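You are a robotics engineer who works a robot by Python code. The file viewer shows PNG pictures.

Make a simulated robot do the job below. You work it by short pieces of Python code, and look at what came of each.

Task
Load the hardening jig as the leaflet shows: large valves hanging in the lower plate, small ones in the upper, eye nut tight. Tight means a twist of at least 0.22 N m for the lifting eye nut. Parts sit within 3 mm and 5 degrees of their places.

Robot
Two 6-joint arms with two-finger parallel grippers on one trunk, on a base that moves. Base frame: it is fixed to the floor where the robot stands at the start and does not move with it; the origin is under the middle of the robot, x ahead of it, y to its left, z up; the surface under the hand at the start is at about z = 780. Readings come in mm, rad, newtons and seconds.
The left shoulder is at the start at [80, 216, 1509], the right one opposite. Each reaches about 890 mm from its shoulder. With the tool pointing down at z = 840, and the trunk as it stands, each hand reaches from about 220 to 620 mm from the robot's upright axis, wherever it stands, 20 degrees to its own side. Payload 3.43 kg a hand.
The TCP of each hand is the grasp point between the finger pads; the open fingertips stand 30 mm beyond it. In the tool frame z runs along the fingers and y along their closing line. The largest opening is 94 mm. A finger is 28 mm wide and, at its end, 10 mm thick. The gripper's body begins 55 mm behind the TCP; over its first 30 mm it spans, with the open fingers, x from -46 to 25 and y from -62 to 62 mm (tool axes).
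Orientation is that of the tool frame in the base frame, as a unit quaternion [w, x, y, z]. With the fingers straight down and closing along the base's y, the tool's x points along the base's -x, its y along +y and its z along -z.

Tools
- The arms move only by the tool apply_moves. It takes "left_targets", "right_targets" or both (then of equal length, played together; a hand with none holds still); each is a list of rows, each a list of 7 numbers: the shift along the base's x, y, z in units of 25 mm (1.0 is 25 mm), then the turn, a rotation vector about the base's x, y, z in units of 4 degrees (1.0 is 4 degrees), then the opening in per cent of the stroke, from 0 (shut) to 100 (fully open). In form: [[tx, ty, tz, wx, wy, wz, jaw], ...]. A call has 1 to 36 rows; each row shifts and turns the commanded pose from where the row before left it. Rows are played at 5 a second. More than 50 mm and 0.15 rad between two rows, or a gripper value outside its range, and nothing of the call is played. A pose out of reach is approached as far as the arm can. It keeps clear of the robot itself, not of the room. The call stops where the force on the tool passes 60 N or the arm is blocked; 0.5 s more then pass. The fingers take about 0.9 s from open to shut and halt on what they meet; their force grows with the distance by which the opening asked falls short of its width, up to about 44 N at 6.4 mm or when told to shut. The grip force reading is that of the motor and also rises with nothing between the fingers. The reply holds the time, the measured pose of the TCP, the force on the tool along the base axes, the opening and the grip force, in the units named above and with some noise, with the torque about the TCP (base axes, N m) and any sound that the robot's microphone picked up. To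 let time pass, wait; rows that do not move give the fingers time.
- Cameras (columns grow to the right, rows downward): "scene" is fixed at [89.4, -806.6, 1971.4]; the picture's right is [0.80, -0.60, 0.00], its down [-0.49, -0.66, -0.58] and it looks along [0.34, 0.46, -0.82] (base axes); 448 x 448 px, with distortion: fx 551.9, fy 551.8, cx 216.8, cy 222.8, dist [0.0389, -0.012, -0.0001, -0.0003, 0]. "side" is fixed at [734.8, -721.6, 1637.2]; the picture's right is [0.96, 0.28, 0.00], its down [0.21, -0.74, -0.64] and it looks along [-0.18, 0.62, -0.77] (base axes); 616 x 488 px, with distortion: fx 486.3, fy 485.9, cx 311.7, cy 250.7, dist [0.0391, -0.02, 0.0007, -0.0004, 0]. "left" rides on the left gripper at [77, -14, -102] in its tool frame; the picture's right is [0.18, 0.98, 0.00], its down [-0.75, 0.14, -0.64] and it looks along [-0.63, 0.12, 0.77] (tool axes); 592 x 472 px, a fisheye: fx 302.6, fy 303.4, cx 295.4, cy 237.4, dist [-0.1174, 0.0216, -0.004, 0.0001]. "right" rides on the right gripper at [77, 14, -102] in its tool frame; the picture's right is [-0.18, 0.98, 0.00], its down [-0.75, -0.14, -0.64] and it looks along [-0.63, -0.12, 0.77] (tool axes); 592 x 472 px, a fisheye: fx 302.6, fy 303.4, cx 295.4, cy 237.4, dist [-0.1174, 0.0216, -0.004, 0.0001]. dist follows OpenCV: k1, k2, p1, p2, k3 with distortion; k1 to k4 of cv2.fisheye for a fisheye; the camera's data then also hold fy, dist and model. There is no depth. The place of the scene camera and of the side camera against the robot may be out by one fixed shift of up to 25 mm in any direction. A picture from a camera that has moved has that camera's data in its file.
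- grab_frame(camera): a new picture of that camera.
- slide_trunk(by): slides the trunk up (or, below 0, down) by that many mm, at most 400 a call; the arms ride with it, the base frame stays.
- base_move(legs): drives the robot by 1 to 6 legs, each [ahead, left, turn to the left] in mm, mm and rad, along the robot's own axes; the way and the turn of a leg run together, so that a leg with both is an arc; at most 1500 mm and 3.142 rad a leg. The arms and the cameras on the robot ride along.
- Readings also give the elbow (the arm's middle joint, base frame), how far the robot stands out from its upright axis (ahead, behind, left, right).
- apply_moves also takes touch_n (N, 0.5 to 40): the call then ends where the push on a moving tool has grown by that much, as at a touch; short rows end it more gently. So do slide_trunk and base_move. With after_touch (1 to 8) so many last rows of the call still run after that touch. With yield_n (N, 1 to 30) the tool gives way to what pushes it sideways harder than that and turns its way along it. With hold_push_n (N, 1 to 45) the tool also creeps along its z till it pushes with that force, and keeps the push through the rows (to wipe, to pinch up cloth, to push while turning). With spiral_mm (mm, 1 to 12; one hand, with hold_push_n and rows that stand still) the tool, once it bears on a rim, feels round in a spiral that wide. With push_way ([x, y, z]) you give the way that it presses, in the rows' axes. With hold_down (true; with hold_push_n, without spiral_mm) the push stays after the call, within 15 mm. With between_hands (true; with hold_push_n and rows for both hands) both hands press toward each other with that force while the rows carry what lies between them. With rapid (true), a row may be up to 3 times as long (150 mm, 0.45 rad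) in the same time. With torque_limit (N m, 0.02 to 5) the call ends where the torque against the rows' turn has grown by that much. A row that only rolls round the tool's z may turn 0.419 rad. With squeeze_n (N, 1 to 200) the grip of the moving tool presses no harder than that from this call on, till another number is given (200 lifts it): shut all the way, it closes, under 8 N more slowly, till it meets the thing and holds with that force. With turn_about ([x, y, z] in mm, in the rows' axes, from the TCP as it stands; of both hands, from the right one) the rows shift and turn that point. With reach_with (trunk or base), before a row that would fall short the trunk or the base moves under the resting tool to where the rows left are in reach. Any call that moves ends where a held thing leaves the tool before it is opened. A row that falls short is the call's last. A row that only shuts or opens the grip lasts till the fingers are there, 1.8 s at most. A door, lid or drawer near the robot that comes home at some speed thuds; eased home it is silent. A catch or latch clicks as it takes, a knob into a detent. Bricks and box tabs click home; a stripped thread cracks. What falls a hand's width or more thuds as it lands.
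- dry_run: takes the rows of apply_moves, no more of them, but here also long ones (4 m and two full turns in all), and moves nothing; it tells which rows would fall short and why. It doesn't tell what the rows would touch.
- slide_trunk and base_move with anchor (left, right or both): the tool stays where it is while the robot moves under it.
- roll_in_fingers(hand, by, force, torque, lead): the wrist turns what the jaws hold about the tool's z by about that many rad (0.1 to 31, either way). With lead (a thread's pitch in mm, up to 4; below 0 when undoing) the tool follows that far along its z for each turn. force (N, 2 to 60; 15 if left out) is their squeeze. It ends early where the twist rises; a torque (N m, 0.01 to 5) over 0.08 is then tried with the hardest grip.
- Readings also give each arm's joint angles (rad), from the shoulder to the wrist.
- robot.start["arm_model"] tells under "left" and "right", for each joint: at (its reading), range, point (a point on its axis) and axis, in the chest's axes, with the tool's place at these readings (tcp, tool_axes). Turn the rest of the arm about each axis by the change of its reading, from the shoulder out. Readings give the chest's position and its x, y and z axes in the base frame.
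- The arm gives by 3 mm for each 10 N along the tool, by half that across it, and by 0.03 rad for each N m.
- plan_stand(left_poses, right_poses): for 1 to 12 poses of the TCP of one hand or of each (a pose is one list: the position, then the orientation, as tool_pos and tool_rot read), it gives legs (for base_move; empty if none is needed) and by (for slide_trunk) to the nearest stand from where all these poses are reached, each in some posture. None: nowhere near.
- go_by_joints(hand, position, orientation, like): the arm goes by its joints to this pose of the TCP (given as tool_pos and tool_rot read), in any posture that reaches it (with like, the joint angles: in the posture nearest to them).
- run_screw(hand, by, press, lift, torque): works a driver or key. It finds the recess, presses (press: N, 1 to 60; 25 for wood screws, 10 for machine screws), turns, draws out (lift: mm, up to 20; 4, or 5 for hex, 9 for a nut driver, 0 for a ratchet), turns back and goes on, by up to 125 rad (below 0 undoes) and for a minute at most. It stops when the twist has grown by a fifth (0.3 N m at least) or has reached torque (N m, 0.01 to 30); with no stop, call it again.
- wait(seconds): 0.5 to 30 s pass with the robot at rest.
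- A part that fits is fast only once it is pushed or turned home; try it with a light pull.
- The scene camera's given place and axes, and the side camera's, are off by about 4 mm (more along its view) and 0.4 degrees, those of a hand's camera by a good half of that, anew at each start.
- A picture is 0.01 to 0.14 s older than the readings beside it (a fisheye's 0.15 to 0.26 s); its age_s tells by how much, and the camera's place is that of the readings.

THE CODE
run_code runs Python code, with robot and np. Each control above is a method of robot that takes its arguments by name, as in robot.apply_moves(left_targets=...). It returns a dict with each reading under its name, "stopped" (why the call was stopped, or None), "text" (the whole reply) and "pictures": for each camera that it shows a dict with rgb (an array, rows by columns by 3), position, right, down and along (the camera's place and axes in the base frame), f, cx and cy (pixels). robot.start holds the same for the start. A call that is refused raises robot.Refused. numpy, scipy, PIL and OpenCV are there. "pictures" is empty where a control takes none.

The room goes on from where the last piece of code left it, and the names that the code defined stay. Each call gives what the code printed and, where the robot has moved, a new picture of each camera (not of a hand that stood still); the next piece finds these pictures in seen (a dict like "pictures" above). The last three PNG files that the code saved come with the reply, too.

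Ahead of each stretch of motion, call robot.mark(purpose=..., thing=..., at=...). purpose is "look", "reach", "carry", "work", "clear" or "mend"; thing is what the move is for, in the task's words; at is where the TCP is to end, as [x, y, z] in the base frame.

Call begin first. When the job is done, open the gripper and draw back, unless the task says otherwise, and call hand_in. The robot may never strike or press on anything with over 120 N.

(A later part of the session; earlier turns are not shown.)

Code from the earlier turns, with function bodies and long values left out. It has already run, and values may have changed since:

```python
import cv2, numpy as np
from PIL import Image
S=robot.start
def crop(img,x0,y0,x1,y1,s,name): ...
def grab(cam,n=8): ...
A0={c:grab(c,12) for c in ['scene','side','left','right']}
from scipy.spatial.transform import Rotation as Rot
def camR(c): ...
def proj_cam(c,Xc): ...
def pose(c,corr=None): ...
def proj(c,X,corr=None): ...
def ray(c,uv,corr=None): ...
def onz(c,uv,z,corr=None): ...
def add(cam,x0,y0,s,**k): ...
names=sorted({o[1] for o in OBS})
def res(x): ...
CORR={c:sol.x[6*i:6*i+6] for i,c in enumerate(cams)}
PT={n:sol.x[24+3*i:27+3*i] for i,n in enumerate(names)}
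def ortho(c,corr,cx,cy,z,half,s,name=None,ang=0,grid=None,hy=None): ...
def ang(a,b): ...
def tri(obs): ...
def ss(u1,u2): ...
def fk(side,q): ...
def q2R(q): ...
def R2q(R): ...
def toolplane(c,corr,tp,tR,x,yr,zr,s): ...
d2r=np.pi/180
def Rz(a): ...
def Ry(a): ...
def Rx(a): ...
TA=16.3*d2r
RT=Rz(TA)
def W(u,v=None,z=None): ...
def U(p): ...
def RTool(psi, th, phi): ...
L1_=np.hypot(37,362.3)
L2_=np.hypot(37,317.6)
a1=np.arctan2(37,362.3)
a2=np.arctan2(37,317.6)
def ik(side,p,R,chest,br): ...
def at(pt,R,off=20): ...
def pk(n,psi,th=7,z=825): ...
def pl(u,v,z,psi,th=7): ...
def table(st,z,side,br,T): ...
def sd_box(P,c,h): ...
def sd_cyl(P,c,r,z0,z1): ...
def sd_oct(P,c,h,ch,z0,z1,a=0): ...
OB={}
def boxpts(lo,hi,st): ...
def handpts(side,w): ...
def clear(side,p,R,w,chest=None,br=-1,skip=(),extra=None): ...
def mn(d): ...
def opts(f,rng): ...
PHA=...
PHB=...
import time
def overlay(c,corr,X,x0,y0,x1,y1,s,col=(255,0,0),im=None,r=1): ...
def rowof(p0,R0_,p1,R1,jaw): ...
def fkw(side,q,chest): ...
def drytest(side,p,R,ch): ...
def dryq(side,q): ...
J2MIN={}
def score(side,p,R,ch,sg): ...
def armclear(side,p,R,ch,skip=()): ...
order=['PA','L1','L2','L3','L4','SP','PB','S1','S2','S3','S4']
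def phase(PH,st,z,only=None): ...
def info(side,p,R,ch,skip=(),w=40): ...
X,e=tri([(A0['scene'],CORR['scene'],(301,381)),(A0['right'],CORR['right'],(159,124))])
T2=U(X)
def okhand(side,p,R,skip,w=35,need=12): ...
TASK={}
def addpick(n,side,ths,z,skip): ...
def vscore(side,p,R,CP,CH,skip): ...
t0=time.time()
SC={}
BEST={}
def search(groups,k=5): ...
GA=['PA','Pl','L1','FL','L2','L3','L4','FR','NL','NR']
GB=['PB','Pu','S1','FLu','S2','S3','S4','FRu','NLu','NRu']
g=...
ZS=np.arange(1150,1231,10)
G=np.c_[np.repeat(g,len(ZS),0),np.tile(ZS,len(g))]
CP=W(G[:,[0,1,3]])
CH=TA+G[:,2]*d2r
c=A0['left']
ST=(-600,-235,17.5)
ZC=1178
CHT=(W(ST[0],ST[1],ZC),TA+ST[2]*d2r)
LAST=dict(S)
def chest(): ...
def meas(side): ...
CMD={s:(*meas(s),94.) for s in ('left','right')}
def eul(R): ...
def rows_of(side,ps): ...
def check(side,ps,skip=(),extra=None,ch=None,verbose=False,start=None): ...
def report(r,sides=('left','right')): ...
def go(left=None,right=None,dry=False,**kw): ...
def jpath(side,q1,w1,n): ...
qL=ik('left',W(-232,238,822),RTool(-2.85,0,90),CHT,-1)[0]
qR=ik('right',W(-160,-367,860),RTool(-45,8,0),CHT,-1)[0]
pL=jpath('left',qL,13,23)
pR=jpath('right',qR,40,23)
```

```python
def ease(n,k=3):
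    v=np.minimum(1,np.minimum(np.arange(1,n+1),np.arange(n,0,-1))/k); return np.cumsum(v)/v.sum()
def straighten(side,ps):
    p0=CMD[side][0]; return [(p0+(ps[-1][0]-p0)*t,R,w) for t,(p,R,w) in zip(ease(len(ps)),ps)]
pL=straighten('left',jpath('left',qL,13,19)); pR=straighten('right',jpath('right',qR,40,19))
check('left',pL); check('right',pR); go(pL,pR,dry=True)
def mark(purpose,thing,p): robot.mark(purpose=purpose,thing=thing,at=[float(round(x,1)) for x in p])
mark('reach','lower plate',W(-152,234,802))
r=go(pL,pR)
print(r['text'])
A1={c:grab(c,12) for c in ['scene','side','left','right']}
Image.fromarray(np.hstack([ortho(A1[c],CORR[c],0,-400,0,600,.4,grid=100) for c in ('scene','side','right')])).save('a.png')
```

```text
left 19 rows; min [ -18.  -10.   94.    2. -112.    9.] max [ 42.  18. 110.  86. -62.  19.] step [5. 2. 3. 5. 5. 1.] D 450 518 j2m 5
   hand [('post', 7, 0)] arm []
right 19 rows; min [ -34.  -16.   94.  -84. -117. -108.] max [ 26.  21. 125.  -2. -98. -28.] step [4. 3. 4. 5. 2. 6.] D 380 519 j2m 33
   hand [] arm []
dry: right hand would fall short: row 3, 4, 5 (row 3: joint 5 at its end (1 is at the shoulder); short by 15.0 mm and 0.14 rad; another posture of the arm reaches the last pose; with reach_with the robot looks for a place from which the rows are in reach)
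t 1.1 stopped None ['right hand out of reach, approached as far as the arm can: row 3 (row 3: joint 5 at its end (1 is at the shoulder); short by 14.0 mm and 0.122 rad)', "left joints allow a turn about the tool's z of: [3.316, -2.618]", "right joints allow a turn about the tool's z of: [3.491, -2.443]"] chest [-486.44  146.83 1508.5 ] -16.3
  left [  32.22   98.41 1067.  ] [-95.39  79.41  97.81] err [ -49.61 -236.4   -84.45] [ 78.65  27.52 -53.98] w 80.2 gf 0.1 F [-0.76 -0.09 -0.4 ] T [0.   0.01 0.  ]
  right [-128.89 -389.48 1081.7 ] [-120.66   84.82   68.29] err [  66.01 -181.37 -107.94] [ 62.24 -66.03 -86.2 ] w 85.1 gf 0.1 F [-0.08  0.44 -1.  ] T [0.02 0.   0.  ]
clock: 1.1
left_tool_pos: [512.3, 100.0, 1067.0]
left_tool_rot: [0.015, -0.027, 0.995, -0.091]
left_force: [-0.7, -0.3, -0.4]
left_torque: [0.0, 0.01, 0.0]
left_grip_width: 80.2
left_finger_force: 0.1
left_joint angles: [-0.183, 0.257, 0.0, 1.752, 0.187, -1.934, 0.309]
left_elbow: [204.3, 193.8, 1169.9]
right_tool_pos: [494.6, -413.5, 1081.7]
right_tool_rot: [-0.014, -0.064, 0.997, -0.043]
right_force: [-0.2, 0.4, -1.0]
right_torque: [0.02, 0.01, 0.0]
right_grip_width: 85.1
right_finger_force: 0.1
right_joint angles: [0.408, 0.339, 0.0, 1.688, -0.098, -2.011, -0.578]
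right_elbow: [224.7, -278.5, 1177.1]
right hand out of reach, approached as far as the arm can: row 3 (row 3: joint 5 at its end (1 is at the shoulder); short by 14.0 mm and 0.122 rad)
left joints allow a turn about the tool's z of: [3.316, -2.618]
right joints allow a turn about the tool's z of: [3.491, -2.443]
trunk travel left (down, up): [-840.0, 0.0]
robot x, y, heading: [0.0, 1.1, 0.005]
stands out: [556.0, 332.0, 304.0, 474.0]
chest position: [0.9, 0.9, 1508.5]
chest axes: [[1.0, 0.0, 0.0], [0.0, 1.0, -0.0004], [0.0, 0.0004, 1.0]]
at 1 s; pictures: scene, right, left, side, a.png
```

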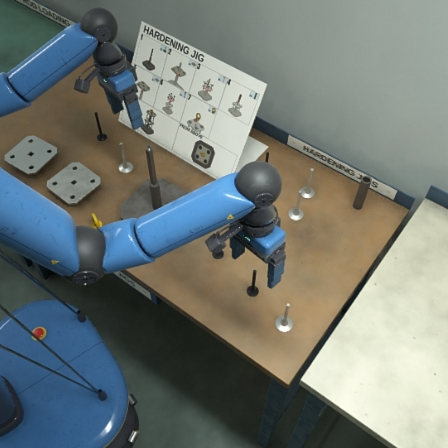

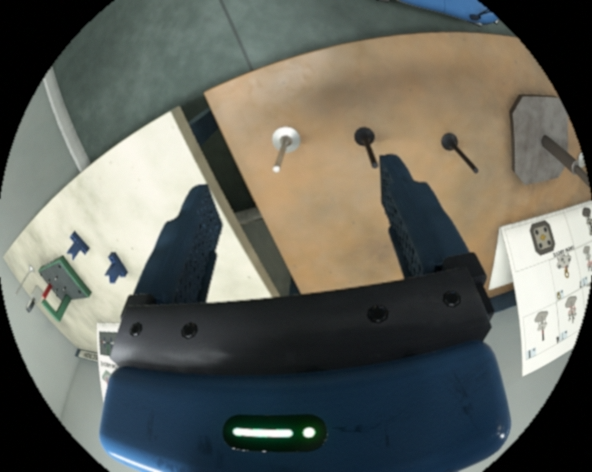

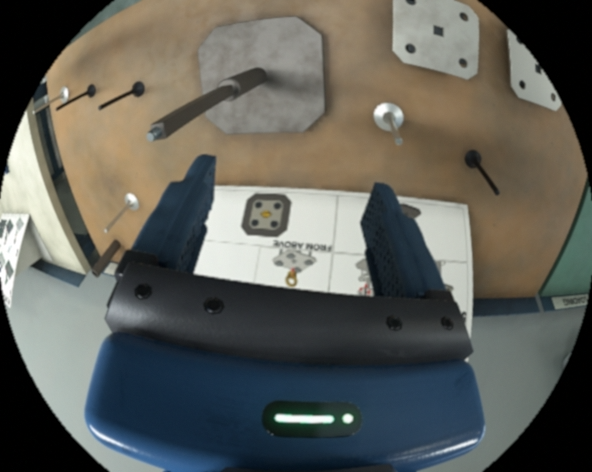

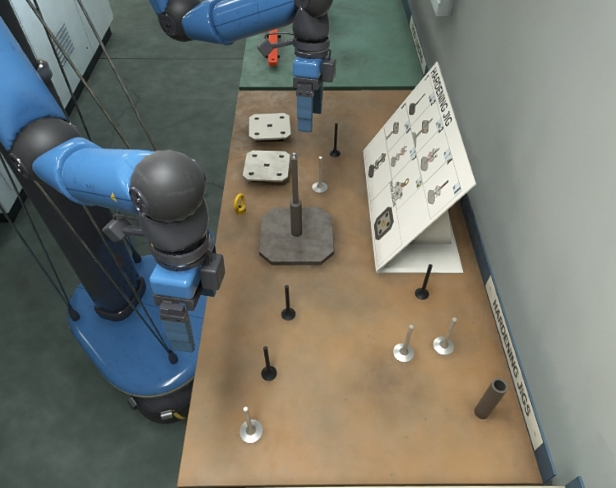

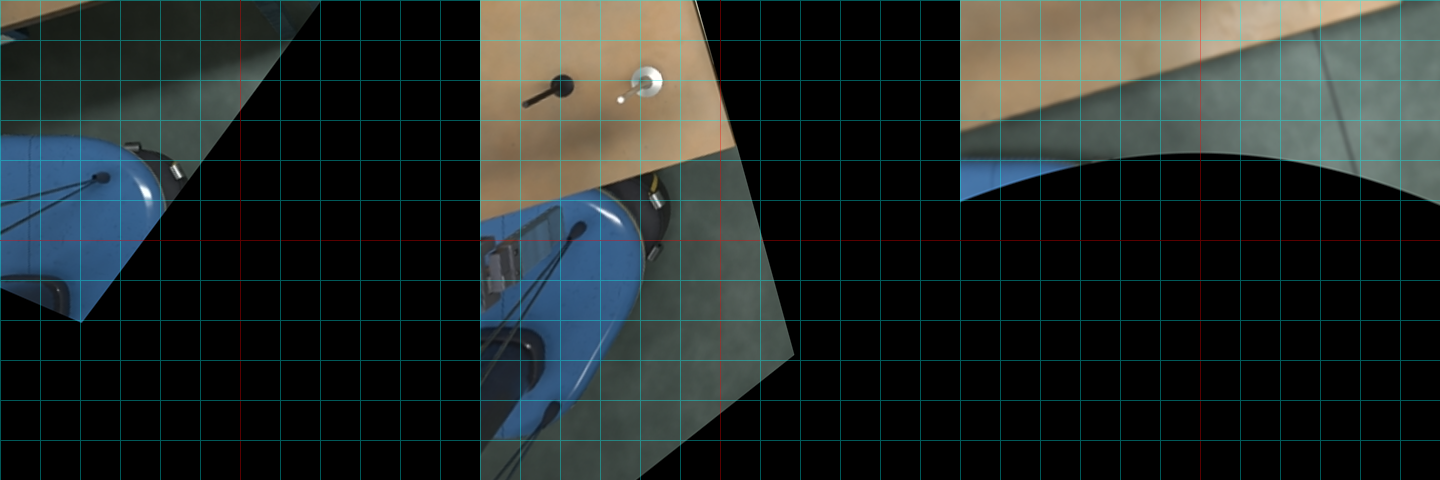

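```python
A1P={s:meas(s) for s in ('left','right')}
CMD={s:(*meas(s),LAST[s+'_grip_width']) for s in ('left','right')}
def go(left=None,right=None,dry=False,**kw):
    d={s:list(v) for s,v in (('left',left),('right',right)) if v is not None}; n=max(len(v) for v in d.values())
    for s in d: d[s]+= [d[s][-1]]*(n-len(d[s]))
    a={s+'_targets':rows_of(s,v) for s,v in d.items()}
    t=robot.dry_run(**a)['text']
    if dry: print('dry:',t); return
    if not t.startswith('every row'): raise RuntimeError(t)
    r=robot.apply_moves(**a,**kw); LAST.update({k:v for k,v in r.items() if k!='pictures'})
    ok=r['stopped'] is None and 'out of reach' not in r['text']
    for s in d: CMD[s]=d[s][-1]
    report(r,list(d))
    if not ok:
        print('NOT COMPLETE')
        for s in d: CMD[s]=(*meas(s),d[s][-1][2])
    r['ok']=ok
    return r
pL=jpath('left',qL,13,17); pR=jpath('right',qR,40,17)
if np.linalg.norm(np.array(rows_of('right',pR))[:,3:6],axis=1).max()*4*d2r>.148: pL=jpath('left',qL,13,18); pR=jpath('right',qR,40,18)
pL=straighten('left',pL)
check('left',pL); check('right',pR)
mark('reach','lower plate',W(-152,234,802))
r=go(pL,pR)
A2={c:grab(c,12) for c in ['scene','side','left','right']}; A2P={s:meas(s) for s in ('left','right')}
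Image.fromarray(np.hstack([ortho(A2[c],CORR[c],0,-400,0,600,.4,grid=100) for c in ('right',)])).save('a.png')
```

```text
left 18 rows; min [  -9.  -10.  101.   12. -110.    9.] max [ 42.  14. 110.  86. -62.  18.] step [4. 2. 2. 5. 5. 1.] D 451 491 j2m 5
   hand [('post', 49, 0)] arm []
right 18 rows; min [ -34.  -16.   97.  -84. -115. -108.] max [ 22.  19. 125.  -7. -98. -35.] step [4. 2. 2. 5. 1. 5.] D 381 505 j2m 33
   hand [] arm []
t 5.2 stopped None ["left joints allow a turn about the tool's z of: [3.142, -2.793]", "right joints allow a turn about the tool's z of: [4.887, -1.047]"] chest [-486.49  146.32 1508.5 ] -16.3
  left [  83.08  335.78 1149.3 ] [-36.92   0.06  90.34] err [ 0.58  0.44 -3.05] [ 0.31 -0.15 -0.27] w 12.9 gf 0.2 F [-0.2  -0.67  0.9 ] T [ 0.01  0.03 -0.01]
  right [-195.14 -209.14 1190.6 ] [-78.81   8.01   0.07] err [-0.91 -1.56  0.06] [ 0.03 -0.05 -0.02] w 40.1 gf 0.1 F [-0.15 -0.16  0.  ] T [0.04 0.02 0.02]
at 5 s; pictures: scene, right, left, side, a.png
```

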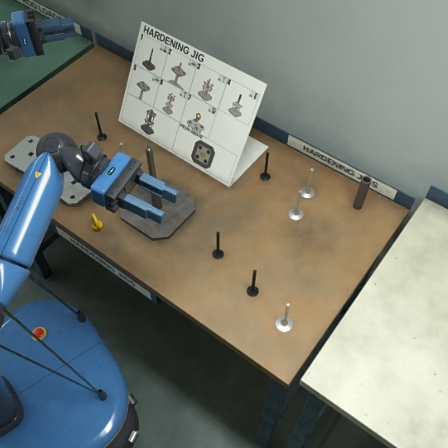

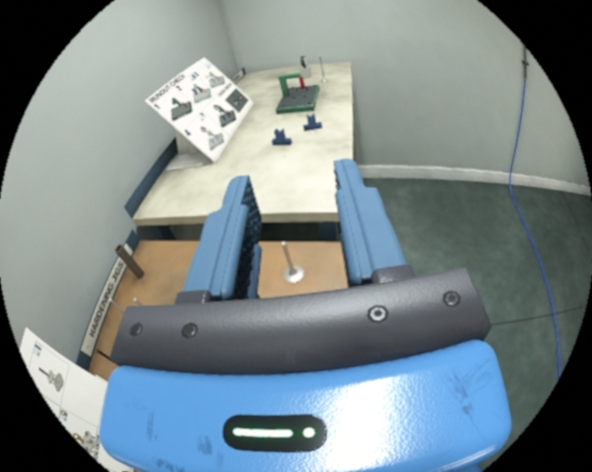

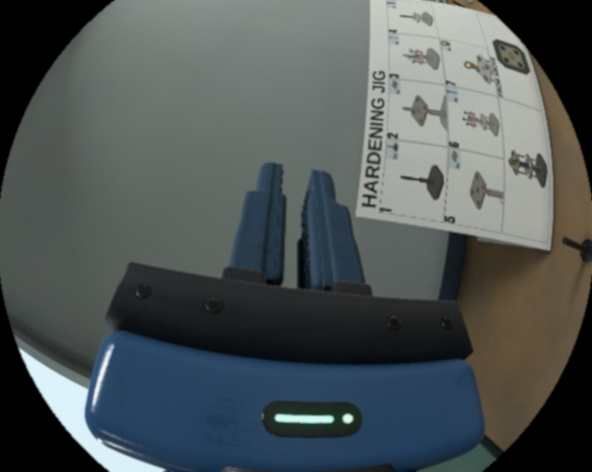

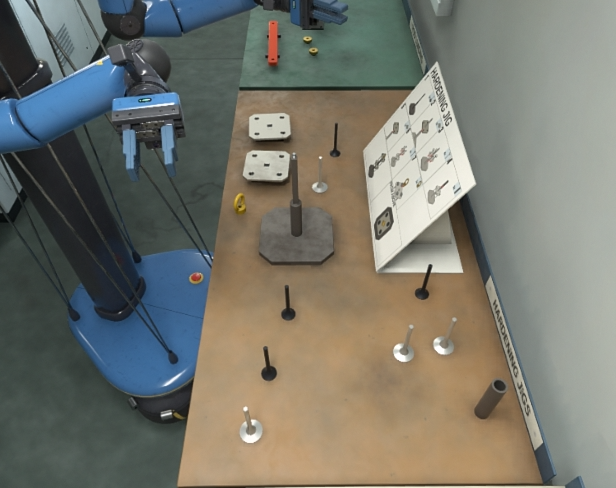

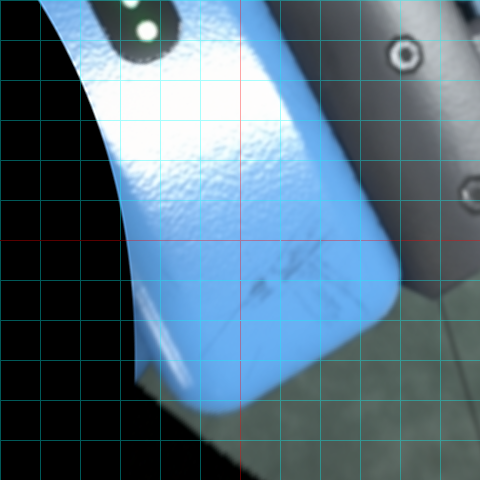

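```python
print('cable',onz(A2['right'],[(558,375),(552,295),(535,240),(512,190)],0,CORR['right']))
def leaf(c,corr,s=2.6):
    a=np.array([738.43,389.71,1043.56]); e1=np.array([855.69,-14.66,1042.7])-a; e2=np.array([592.32,347.96,784.76])-a
    u,v=np.meshgrid(np.linspace(0,1,int(420*s)),np.linspace(0,1,int(300*s)))
    m=proj(c,a+u.reshape(-1,1)*e1+v.reshape(-1,1)*e2,corr).reshape(*u.shape,2).astype(np.float32)
    return cv2.remap(c['rgb'],m[...,0],m[...,1],cv2.INTER_CUBIC)
Image.fromarray(leaf(A2['left'],CORR['left'])).save('a.png')
Image.fromarray(np.hstack([cv2.resize(A2['scene']['rgb'][205:240,80:115],None,fx=16,fy=16,interpolation=cv2.INTER_CUBIC),cv2.resize(A2['side']['rgb'][186:221,223:258],None,fx=16,fy=16,interpolation=cv2.INTER_CUBIC)])).save('b.png')
ps=[robot.grab_frame(camera='left')['pictures']['left'] for i in range(4)]
for p in ps: print(p['position'],np.array(p['along']).tolist(),p['age_s'])
p,R=meas('left'); print((ps[0]['position']-p)@R,(R.T@camR(ps[0])).round(4).tolist())
for A,PP in ((A0,{s:(np.array(S[s+'_tool_pos']),q2R(S[s+'_tool_rot'])) for s in ('left','right')}),(A1,A1P),(A2,A2P)):
    for s in ('left','right'):
        p,R=PP[s]; print(s,(A[s]['position']-p)@R,np.degrees(Rot.from_matrix(R.T@camR(A[s])).as_rotvec()))
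for s in ('left','right'):
    p,R=fkw(s,np.array(LAST[s+'_joint angles']),chest()); print(U(p),eul(R))
```

```text
cable [[ -719.27  -669.37     0.  ]
 [ -613.41 -1164.62     0.  ]
 [ -486.74 -1563.53     0.  ]
 [ -331.05 -2025.29     0.  ]]
[ 372.3  307.  1163.6] [0.9404, 0.3197, -0.1154] 0.172
[ 372.3  307.  1163.6] [0.9404, 0.3197, -0.1154] 0.172
[ 372.3  307.  1163.6] [0.9404, 0.3197, -0.1154] 0.172
[ 372.3  307.  1163.6] [0.9404, 0.3197, -0.1154] 0.172
[  75.8   -14.64 -102.03] [[0.1838, -0.7547, -0.6297], [0.983, 0.1406, 0.1183], [-0.0008, -0.6408, 0.7677]]
left [  77.1  -12.8 -102.3] [-33.27 -27.6   75.86]
right [  77.23   13.05 -102.67] [-28.92 -34.87  95.87]
left [  76.75  -13.11 -102.58] [-33.03 -27.72  75.93]
right [  77.72   14.12 -101.3 ] [-28.96 -34.94  96.09]
left [  75.8   -14.64 -102.03] [-33.19 -27.5   75.98]
right [  75.73   15.43 -102.83] [-28.91 -35.08  96.03]
[  83.24  336.37 1150.91] [-36.87   0.07  90.28]
[-194.85 -208.57 1190.5 ] [-78.78   8.07   0.15]
at 5 s; pictures: a.png, b.png
```

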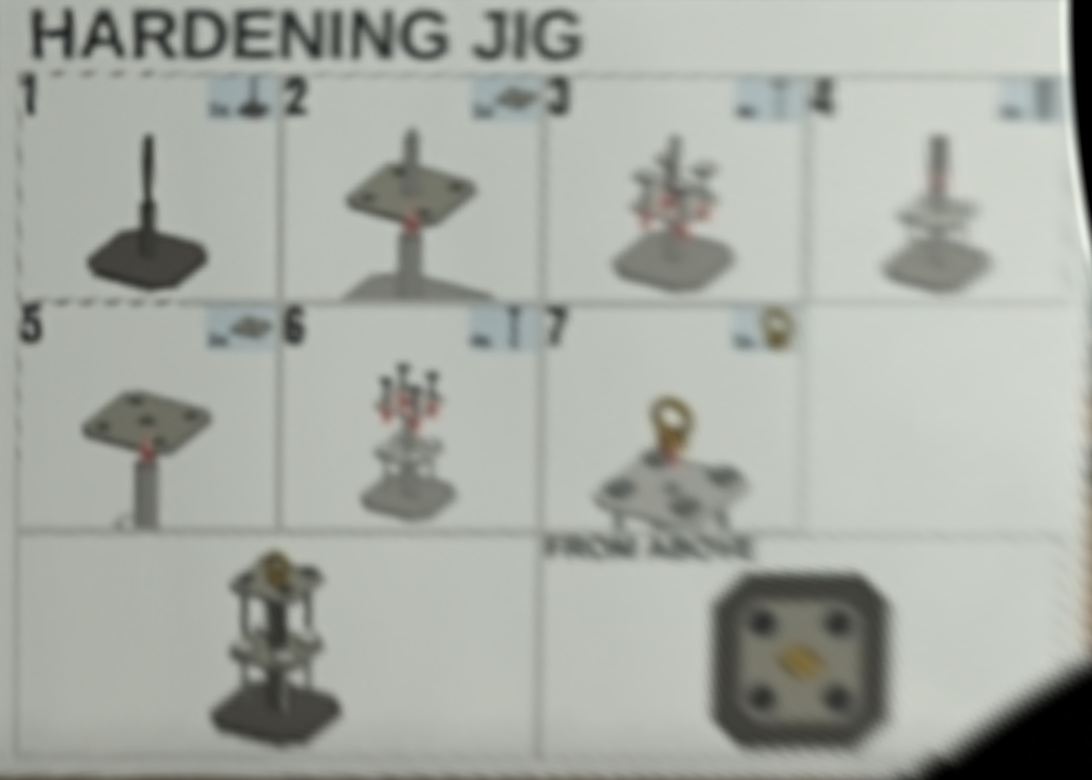

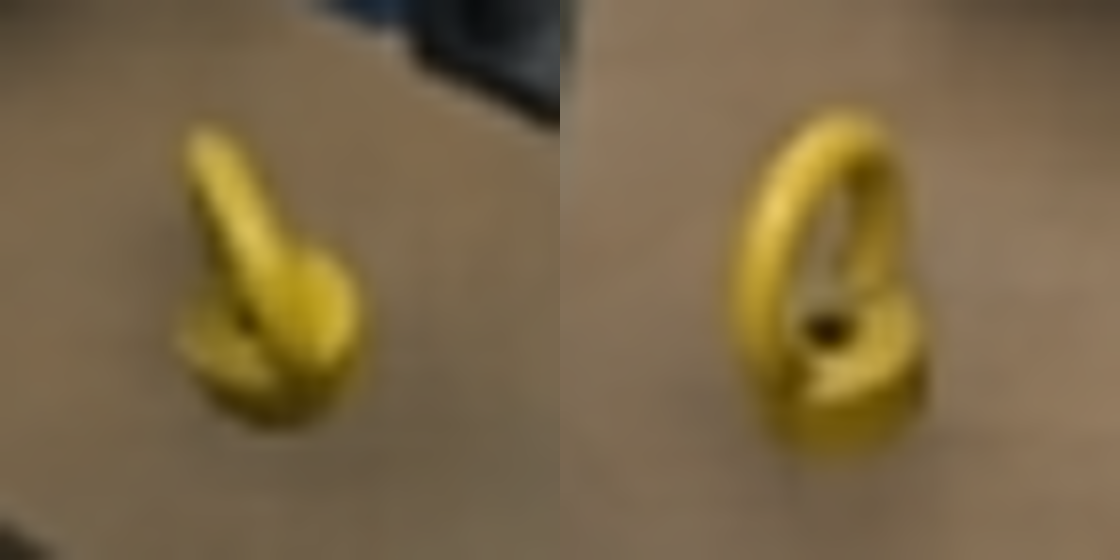

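```python
cp,chh=chest(); dth=CHT[1]-chh; d=(Rz(chh).T@(CHT[0]-cp))[:2]
V=np.array([[np.sin(dth),-(1-np.cos(dth))],[1-np.cos(dth),np.sin(dth)]])/dth
leg=[*map(float,np.linalg.solve(V,d)),float(dth)]; print(leg)
mark('reach','lower plate',W(-152,234,802))
r=robot.base_move(legs=[leg]); report(r); print(r['robot x, y, heading'])
def camrel(side):
    s=1 if side=='left' else -1; a=s*np.arcsin(.1843); b=np.arccos(.767)
    rt=np.array([np.sin(a),np.cos(a),0]); e=np.array([-np.cos(a),np.sin(a),0]); z=np.array([0,0,1.])
    return np.array([77,-14*s,-102.]),np.array([rt,e*np.cos(b)-z*np.sin(b),e*np.sin(b)+z*np.cos(b)]).T
def tool_from(c,side):
    t,Rc=camrel(side); R=camR(c)@Rc.T; return np.array(c['position'])-R@t,R
def now(side): return tool_from(robot.grab_frame(camera=side)['pictures'][side],side)
for s in ('left','right'):
    p,R=now(s); print(s,U(p),eul(R))
```

```text
[-119.22165345509565, -385.6805364731165, 0.5899212871740833]
t 8.5 stopped None [] chest [-601.09 -231.71 1508.5 ] 17.18
  left [-229.86  238.29 1150.4 ] [-3.49  0.27 90.2 ] err [-312.36  -97.05   -1.95] [ 0.29  0.19 33.16] w 12.9 gf 0.0 F [ 0.11 -0.34  0.9 ] T [-0.04  0.   -0.02]
  right [-160.9  -367.82 1188.3 ] [-45.3    7.97   0.03] err [  33.33 -160.25   -2.24] [-0.01 -0.03 33.5 ] w 40.1 gf 0.0 F [-0.6  0.8  0.9] T [ 0.01 -0.   -0.04]
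[-0.5, -399.6, 0.582]
left [-227.93  239.61 1149.42] [-3.45  0.11 90.24]
right [-162.23 -366.92 1188.22] [-45.26   8.02   0.04]
at 8 s; pictures: scene, right, left, side
```

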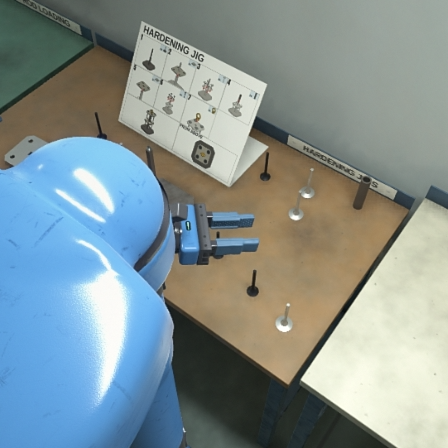

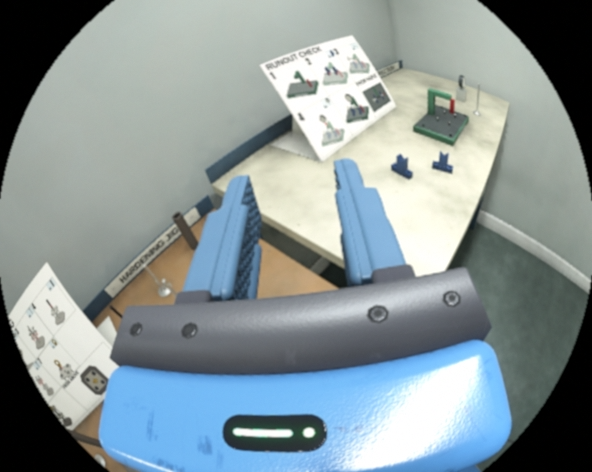

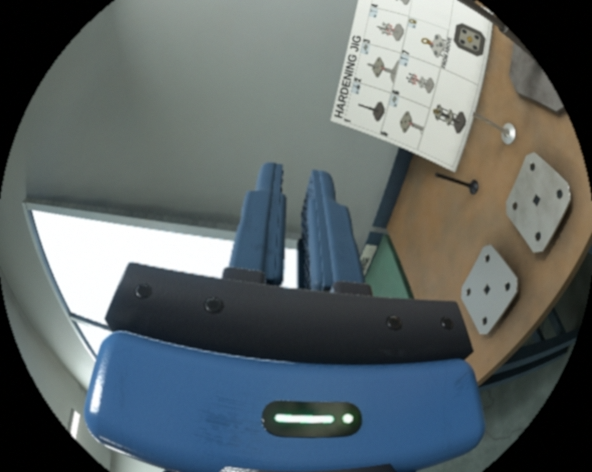

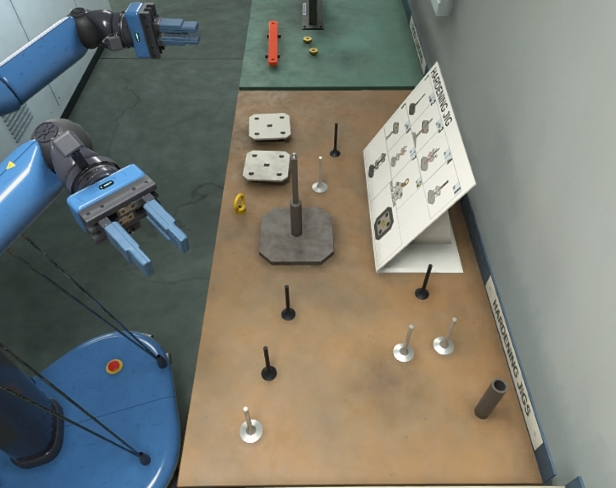

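```python
A3={c:grab(c,12) for c in ['scene','side','left','right']}
def sync():
    for s in ('left','right'): CMD[s]=(*now(s),CMD[s][2])
sync()
dz=np.array([0,0,-328.]); cp,chh=chest()
for s in ('left','right'):
    print(s,info(s,CMD[s][0]+dz,CMD[s][1],(cp+dz,chh),w=CMD[s][2]))
    assert min(min(clear(s,CMD[s][0]+dz*t,CMD[s][1],CMD[s][2]).values()) for t in np.linspace(0,1,10))>15
mark('reach','lower plate',W(-152,234,802))
r=robot.slide_trunk(by=-328); sync(); report(r)
A4={c:grab(c,12) for c in ['scene','side','left','right']}
allp=np.array([PT[n] for n in names])
Image.fromarray(np.hstack([overlay(A3['left'],CORR['left'],allp,420,60,592,340,3,r=2),overlay(A4['left'],CORR['left'],allp,150,0,450,280,3,r=2)])).save('a.png')
```

```text
left (array([ 41.,  -9., 107.,  86., -62.,   8.]), 467, ('table', 206), ('table', 27))
right (array([ -34.,  -16.,  125.,  -84.,  -98., -108.]), 382, ('table', 119), ('table', 43))
t 13.1 stopped None [] chest [-601.13 -233.26 1180.9 ] 17.16
  left [-229.8   237.44  822.9 ] [-3.38  0.02 90.29] err [-1.   -1.84 -0.69] [-0.07 -0.08 -0.01] w 12.9 gf 0.1 F [-0.08  0.44  0.7 ] T [-0.02 -0.    0.01]
  right [-160.48 -368.88  861.4 ] [-45.35   8.06   0.09] err [2.59 0.25 0.78] [-0.03 -0.02 -0.04] w 40.1 gf 0.0 F [ 0.78 -0.54  0.8 ] T [ 0.02 -0.03  0.02]
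at 13 s; pictures: scene, right, left, side, a.png
```

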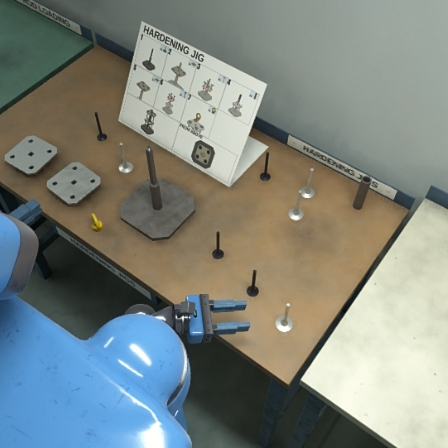

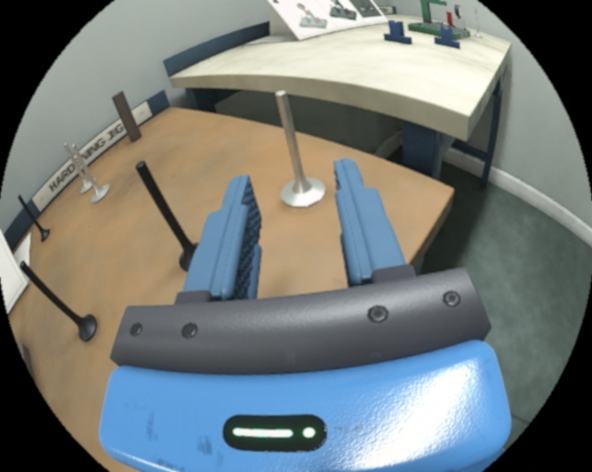

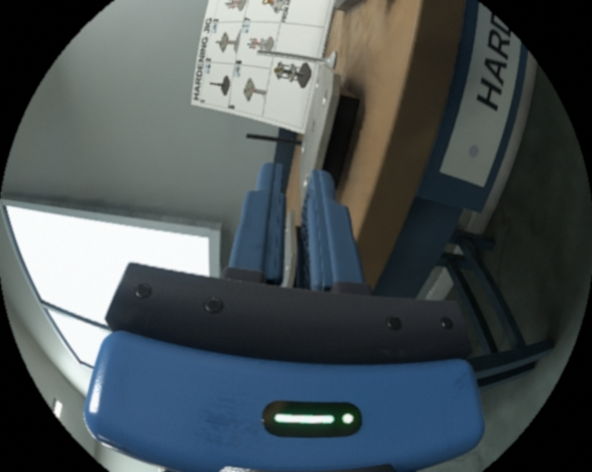

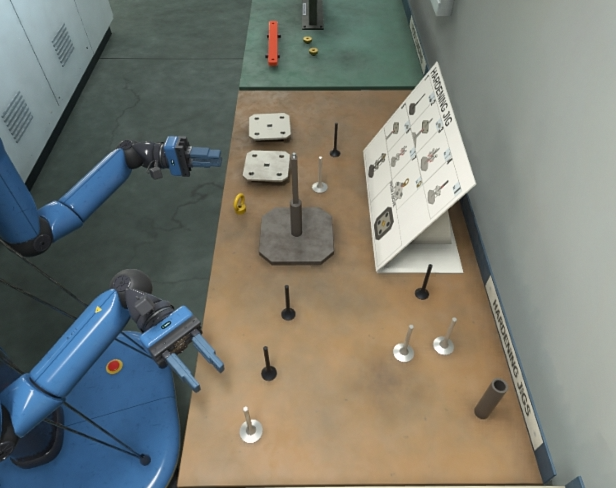

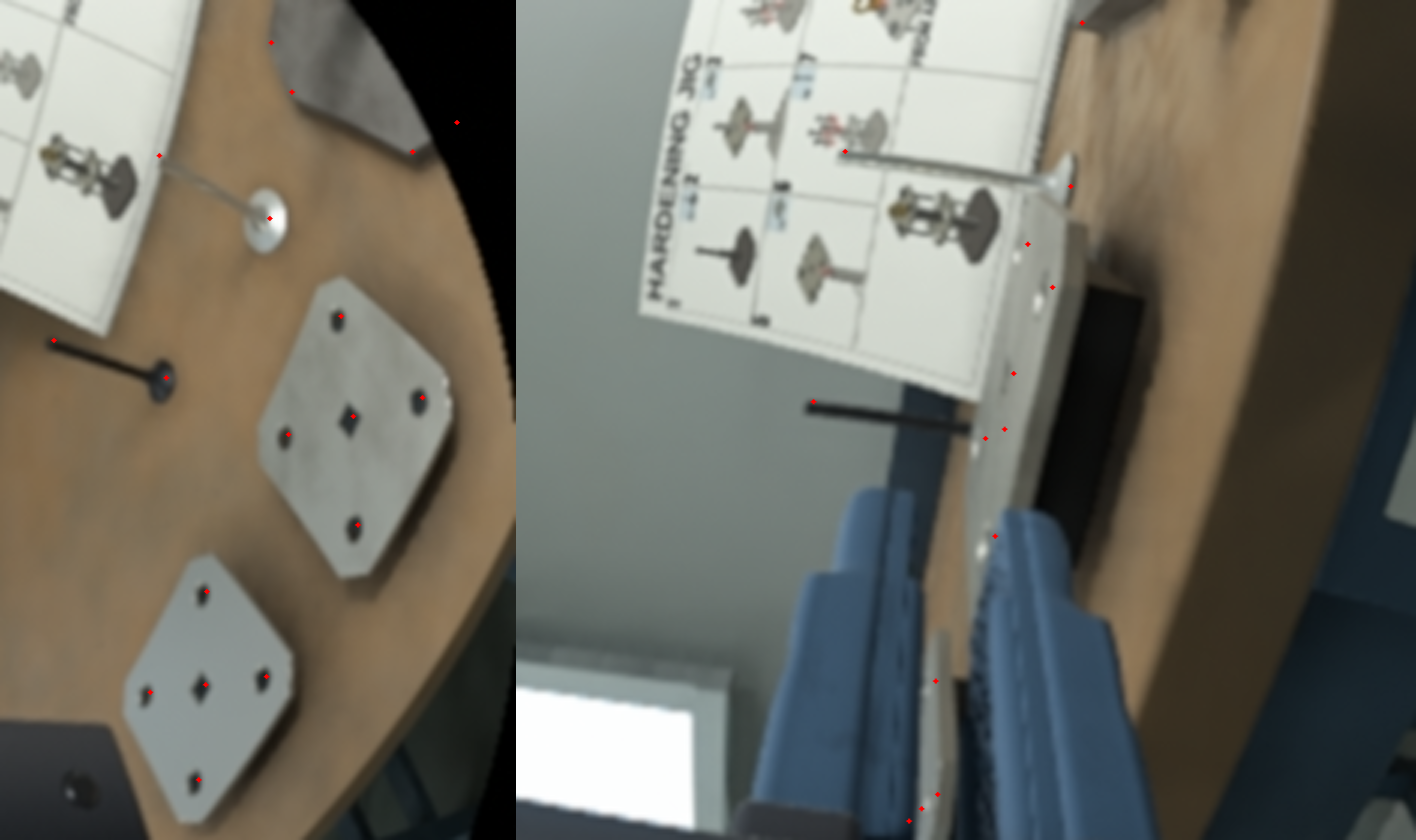

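```python
for i in range(5):
    p,R=now('left'); print(U(p),eul(R))
    d=robot.dry_run(left_targets=[[0,0,0,0,0,0,14]])
print(d.keys()); print(LAST['trunk travel left (down, up)'])
for s in ('left','right'):
    p,R=fkw(s,np.array(LAST[s+'_joint angles']),chest()); print(U(p),eul(R))
crop(A4['left']['rgb'],230,30,400,230,6,'a.png')
crop(A4['right']['rgb'],0,80,340,350,4,'b.png')
crop(A3['left']['rgb'],425,60,592,340,5,'c.png')
```

```text
[-228.8   239.28  823.59] [-3.37  0.11 90.35]
[-228.8   239.28  823.59] [-3.37  0.11 90.35]
[-228.8   239.28  823.59] [-3.37  0.11 90.35]
[-228.8   239.28  823.59] [-3.37  0.11 90.35]
[-228.8   239.28  823.59] [-3.37  0.11 90.35]
dict_keys(['stopped', 'text', 'every row is in reach', 'pictures'])
[-512.0, 328.0]
[-230.66  239.5   824.84] [-3.39  0.09 90.39]
[-161.79 -367.35  862.77] [-45.2    8.07   0.26]
at 13 s; pictures: scene, side, a.png, b.png, c.png
```

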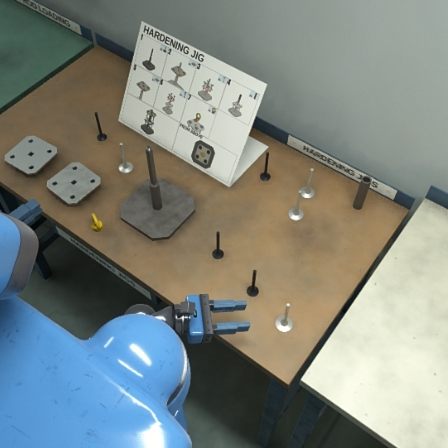

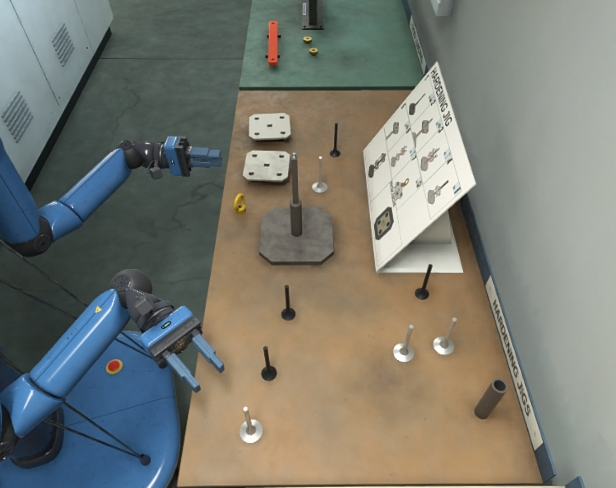

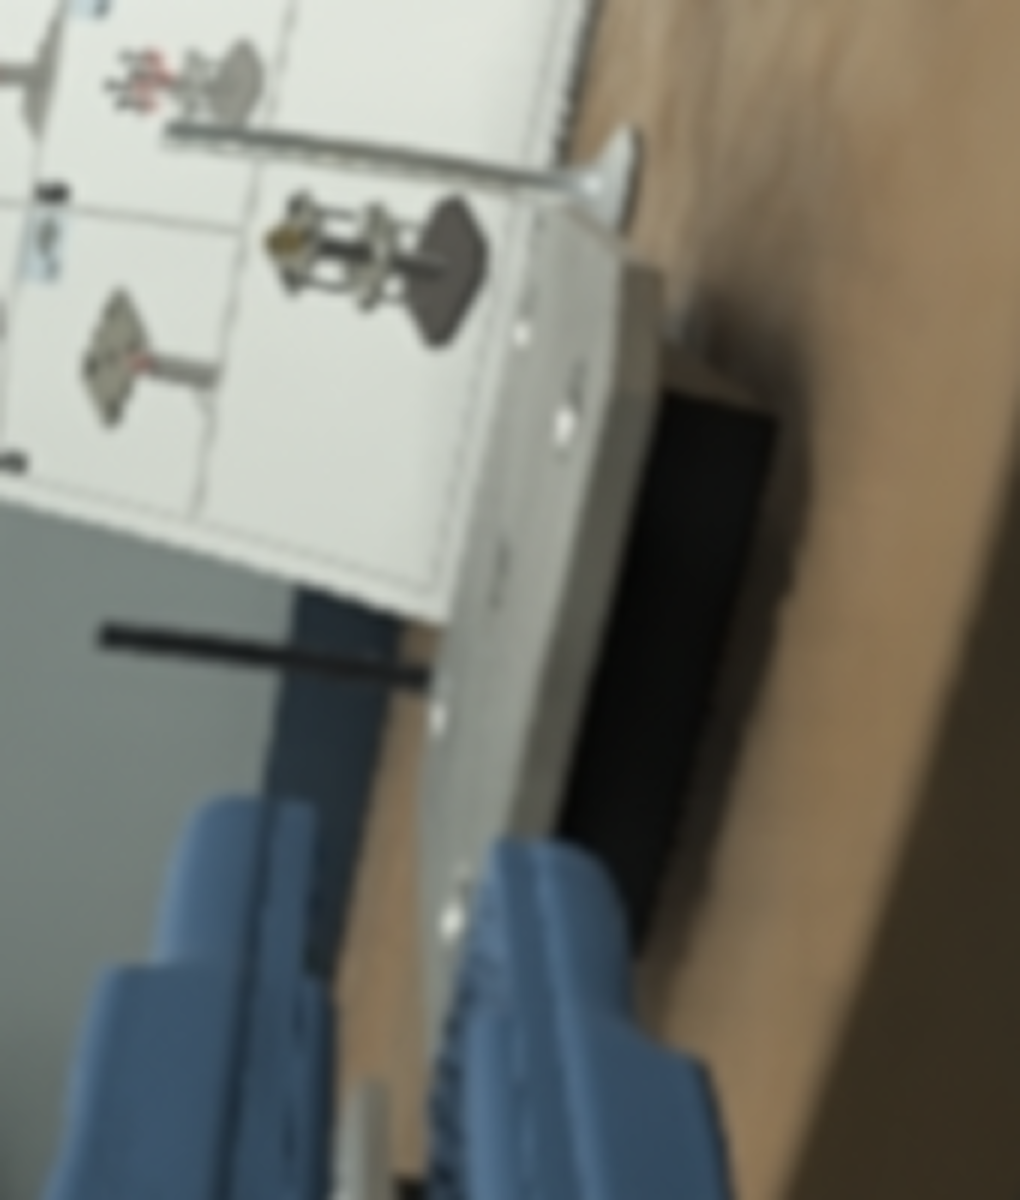

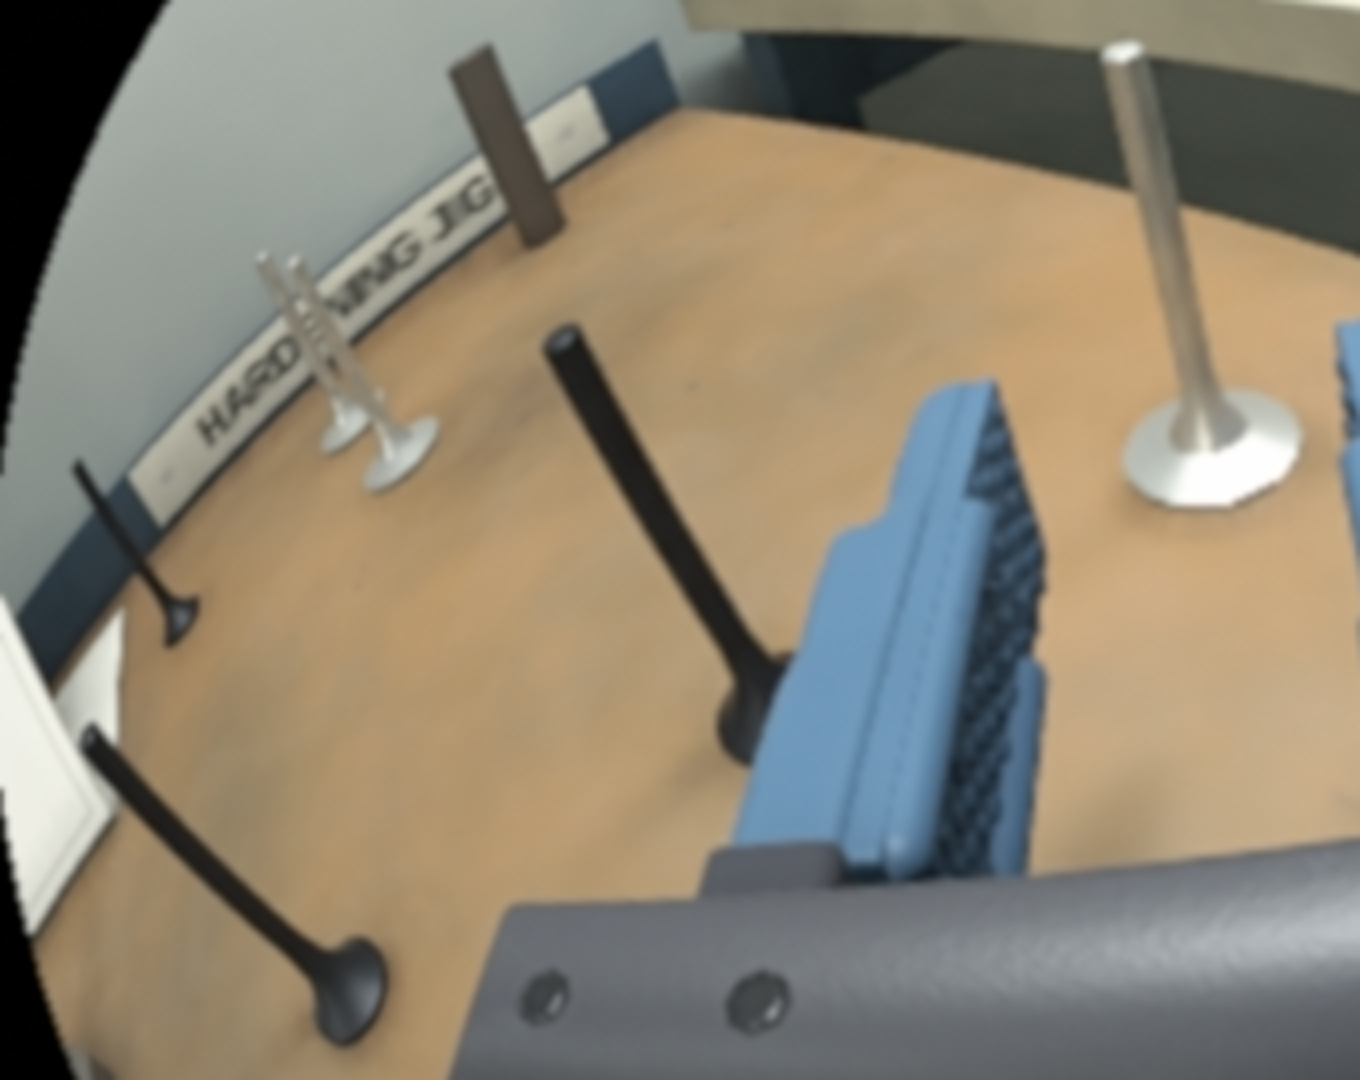

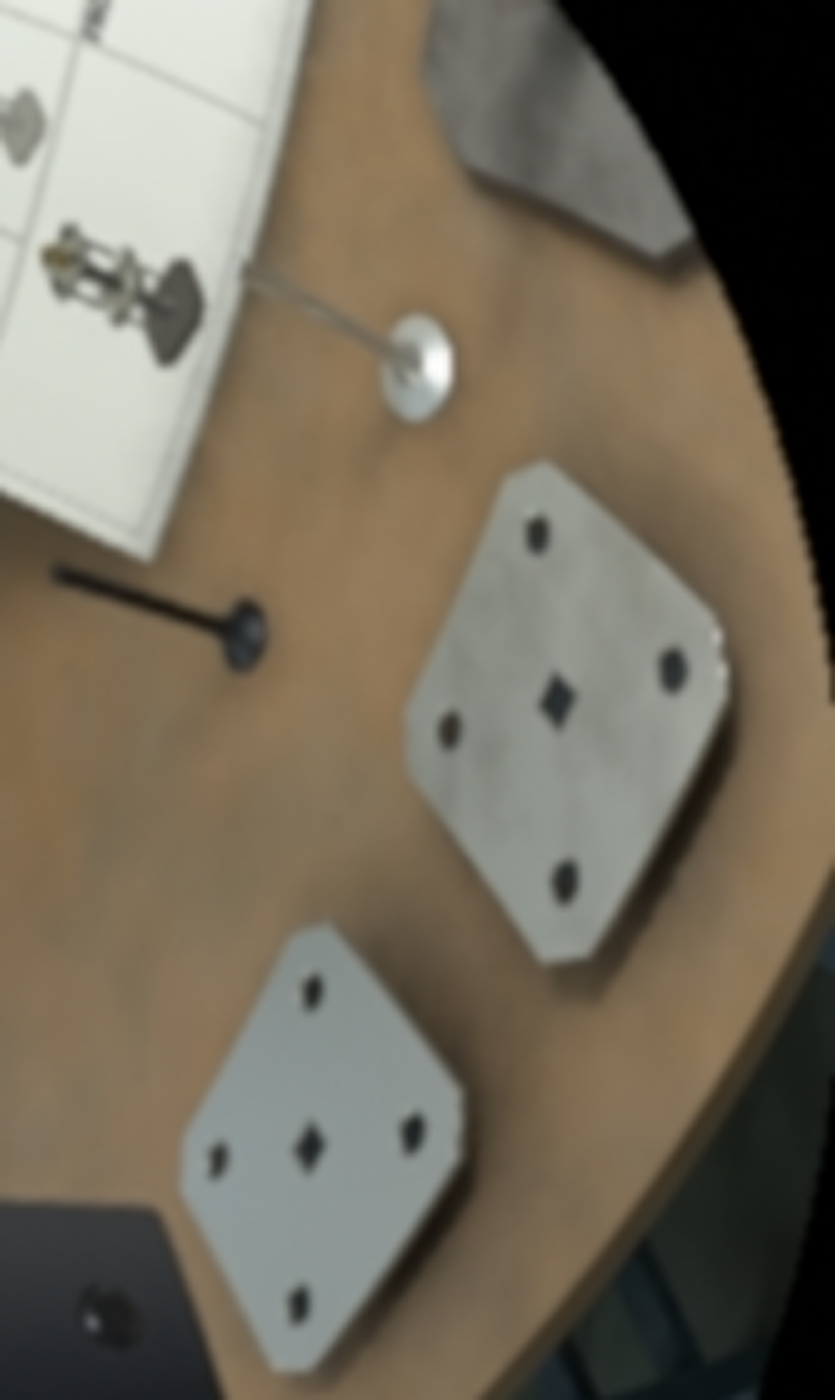

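```python
crop(A1['left']['rgb'],20,0,570,240,3,'a.png')
crop(A1['right']['rgb'],250,80,592,200,4,'b.png')
def cr(img,x0,y0,x1,y1,s): return cv2.resize(img[y0:y1,x0:x1],None,fx=s,fy=s,interpolation=cv2.INTER_CUBIC)
Image.fromarray(np.hstack([cr(A3['side']['rgb'],60,155,200,285,6),cr(A3['scene']['rgb'],170,170,270,300,6)])).save('c.png')
```

```text
at 13 s; pictures: a.png, b.png, c.png
```

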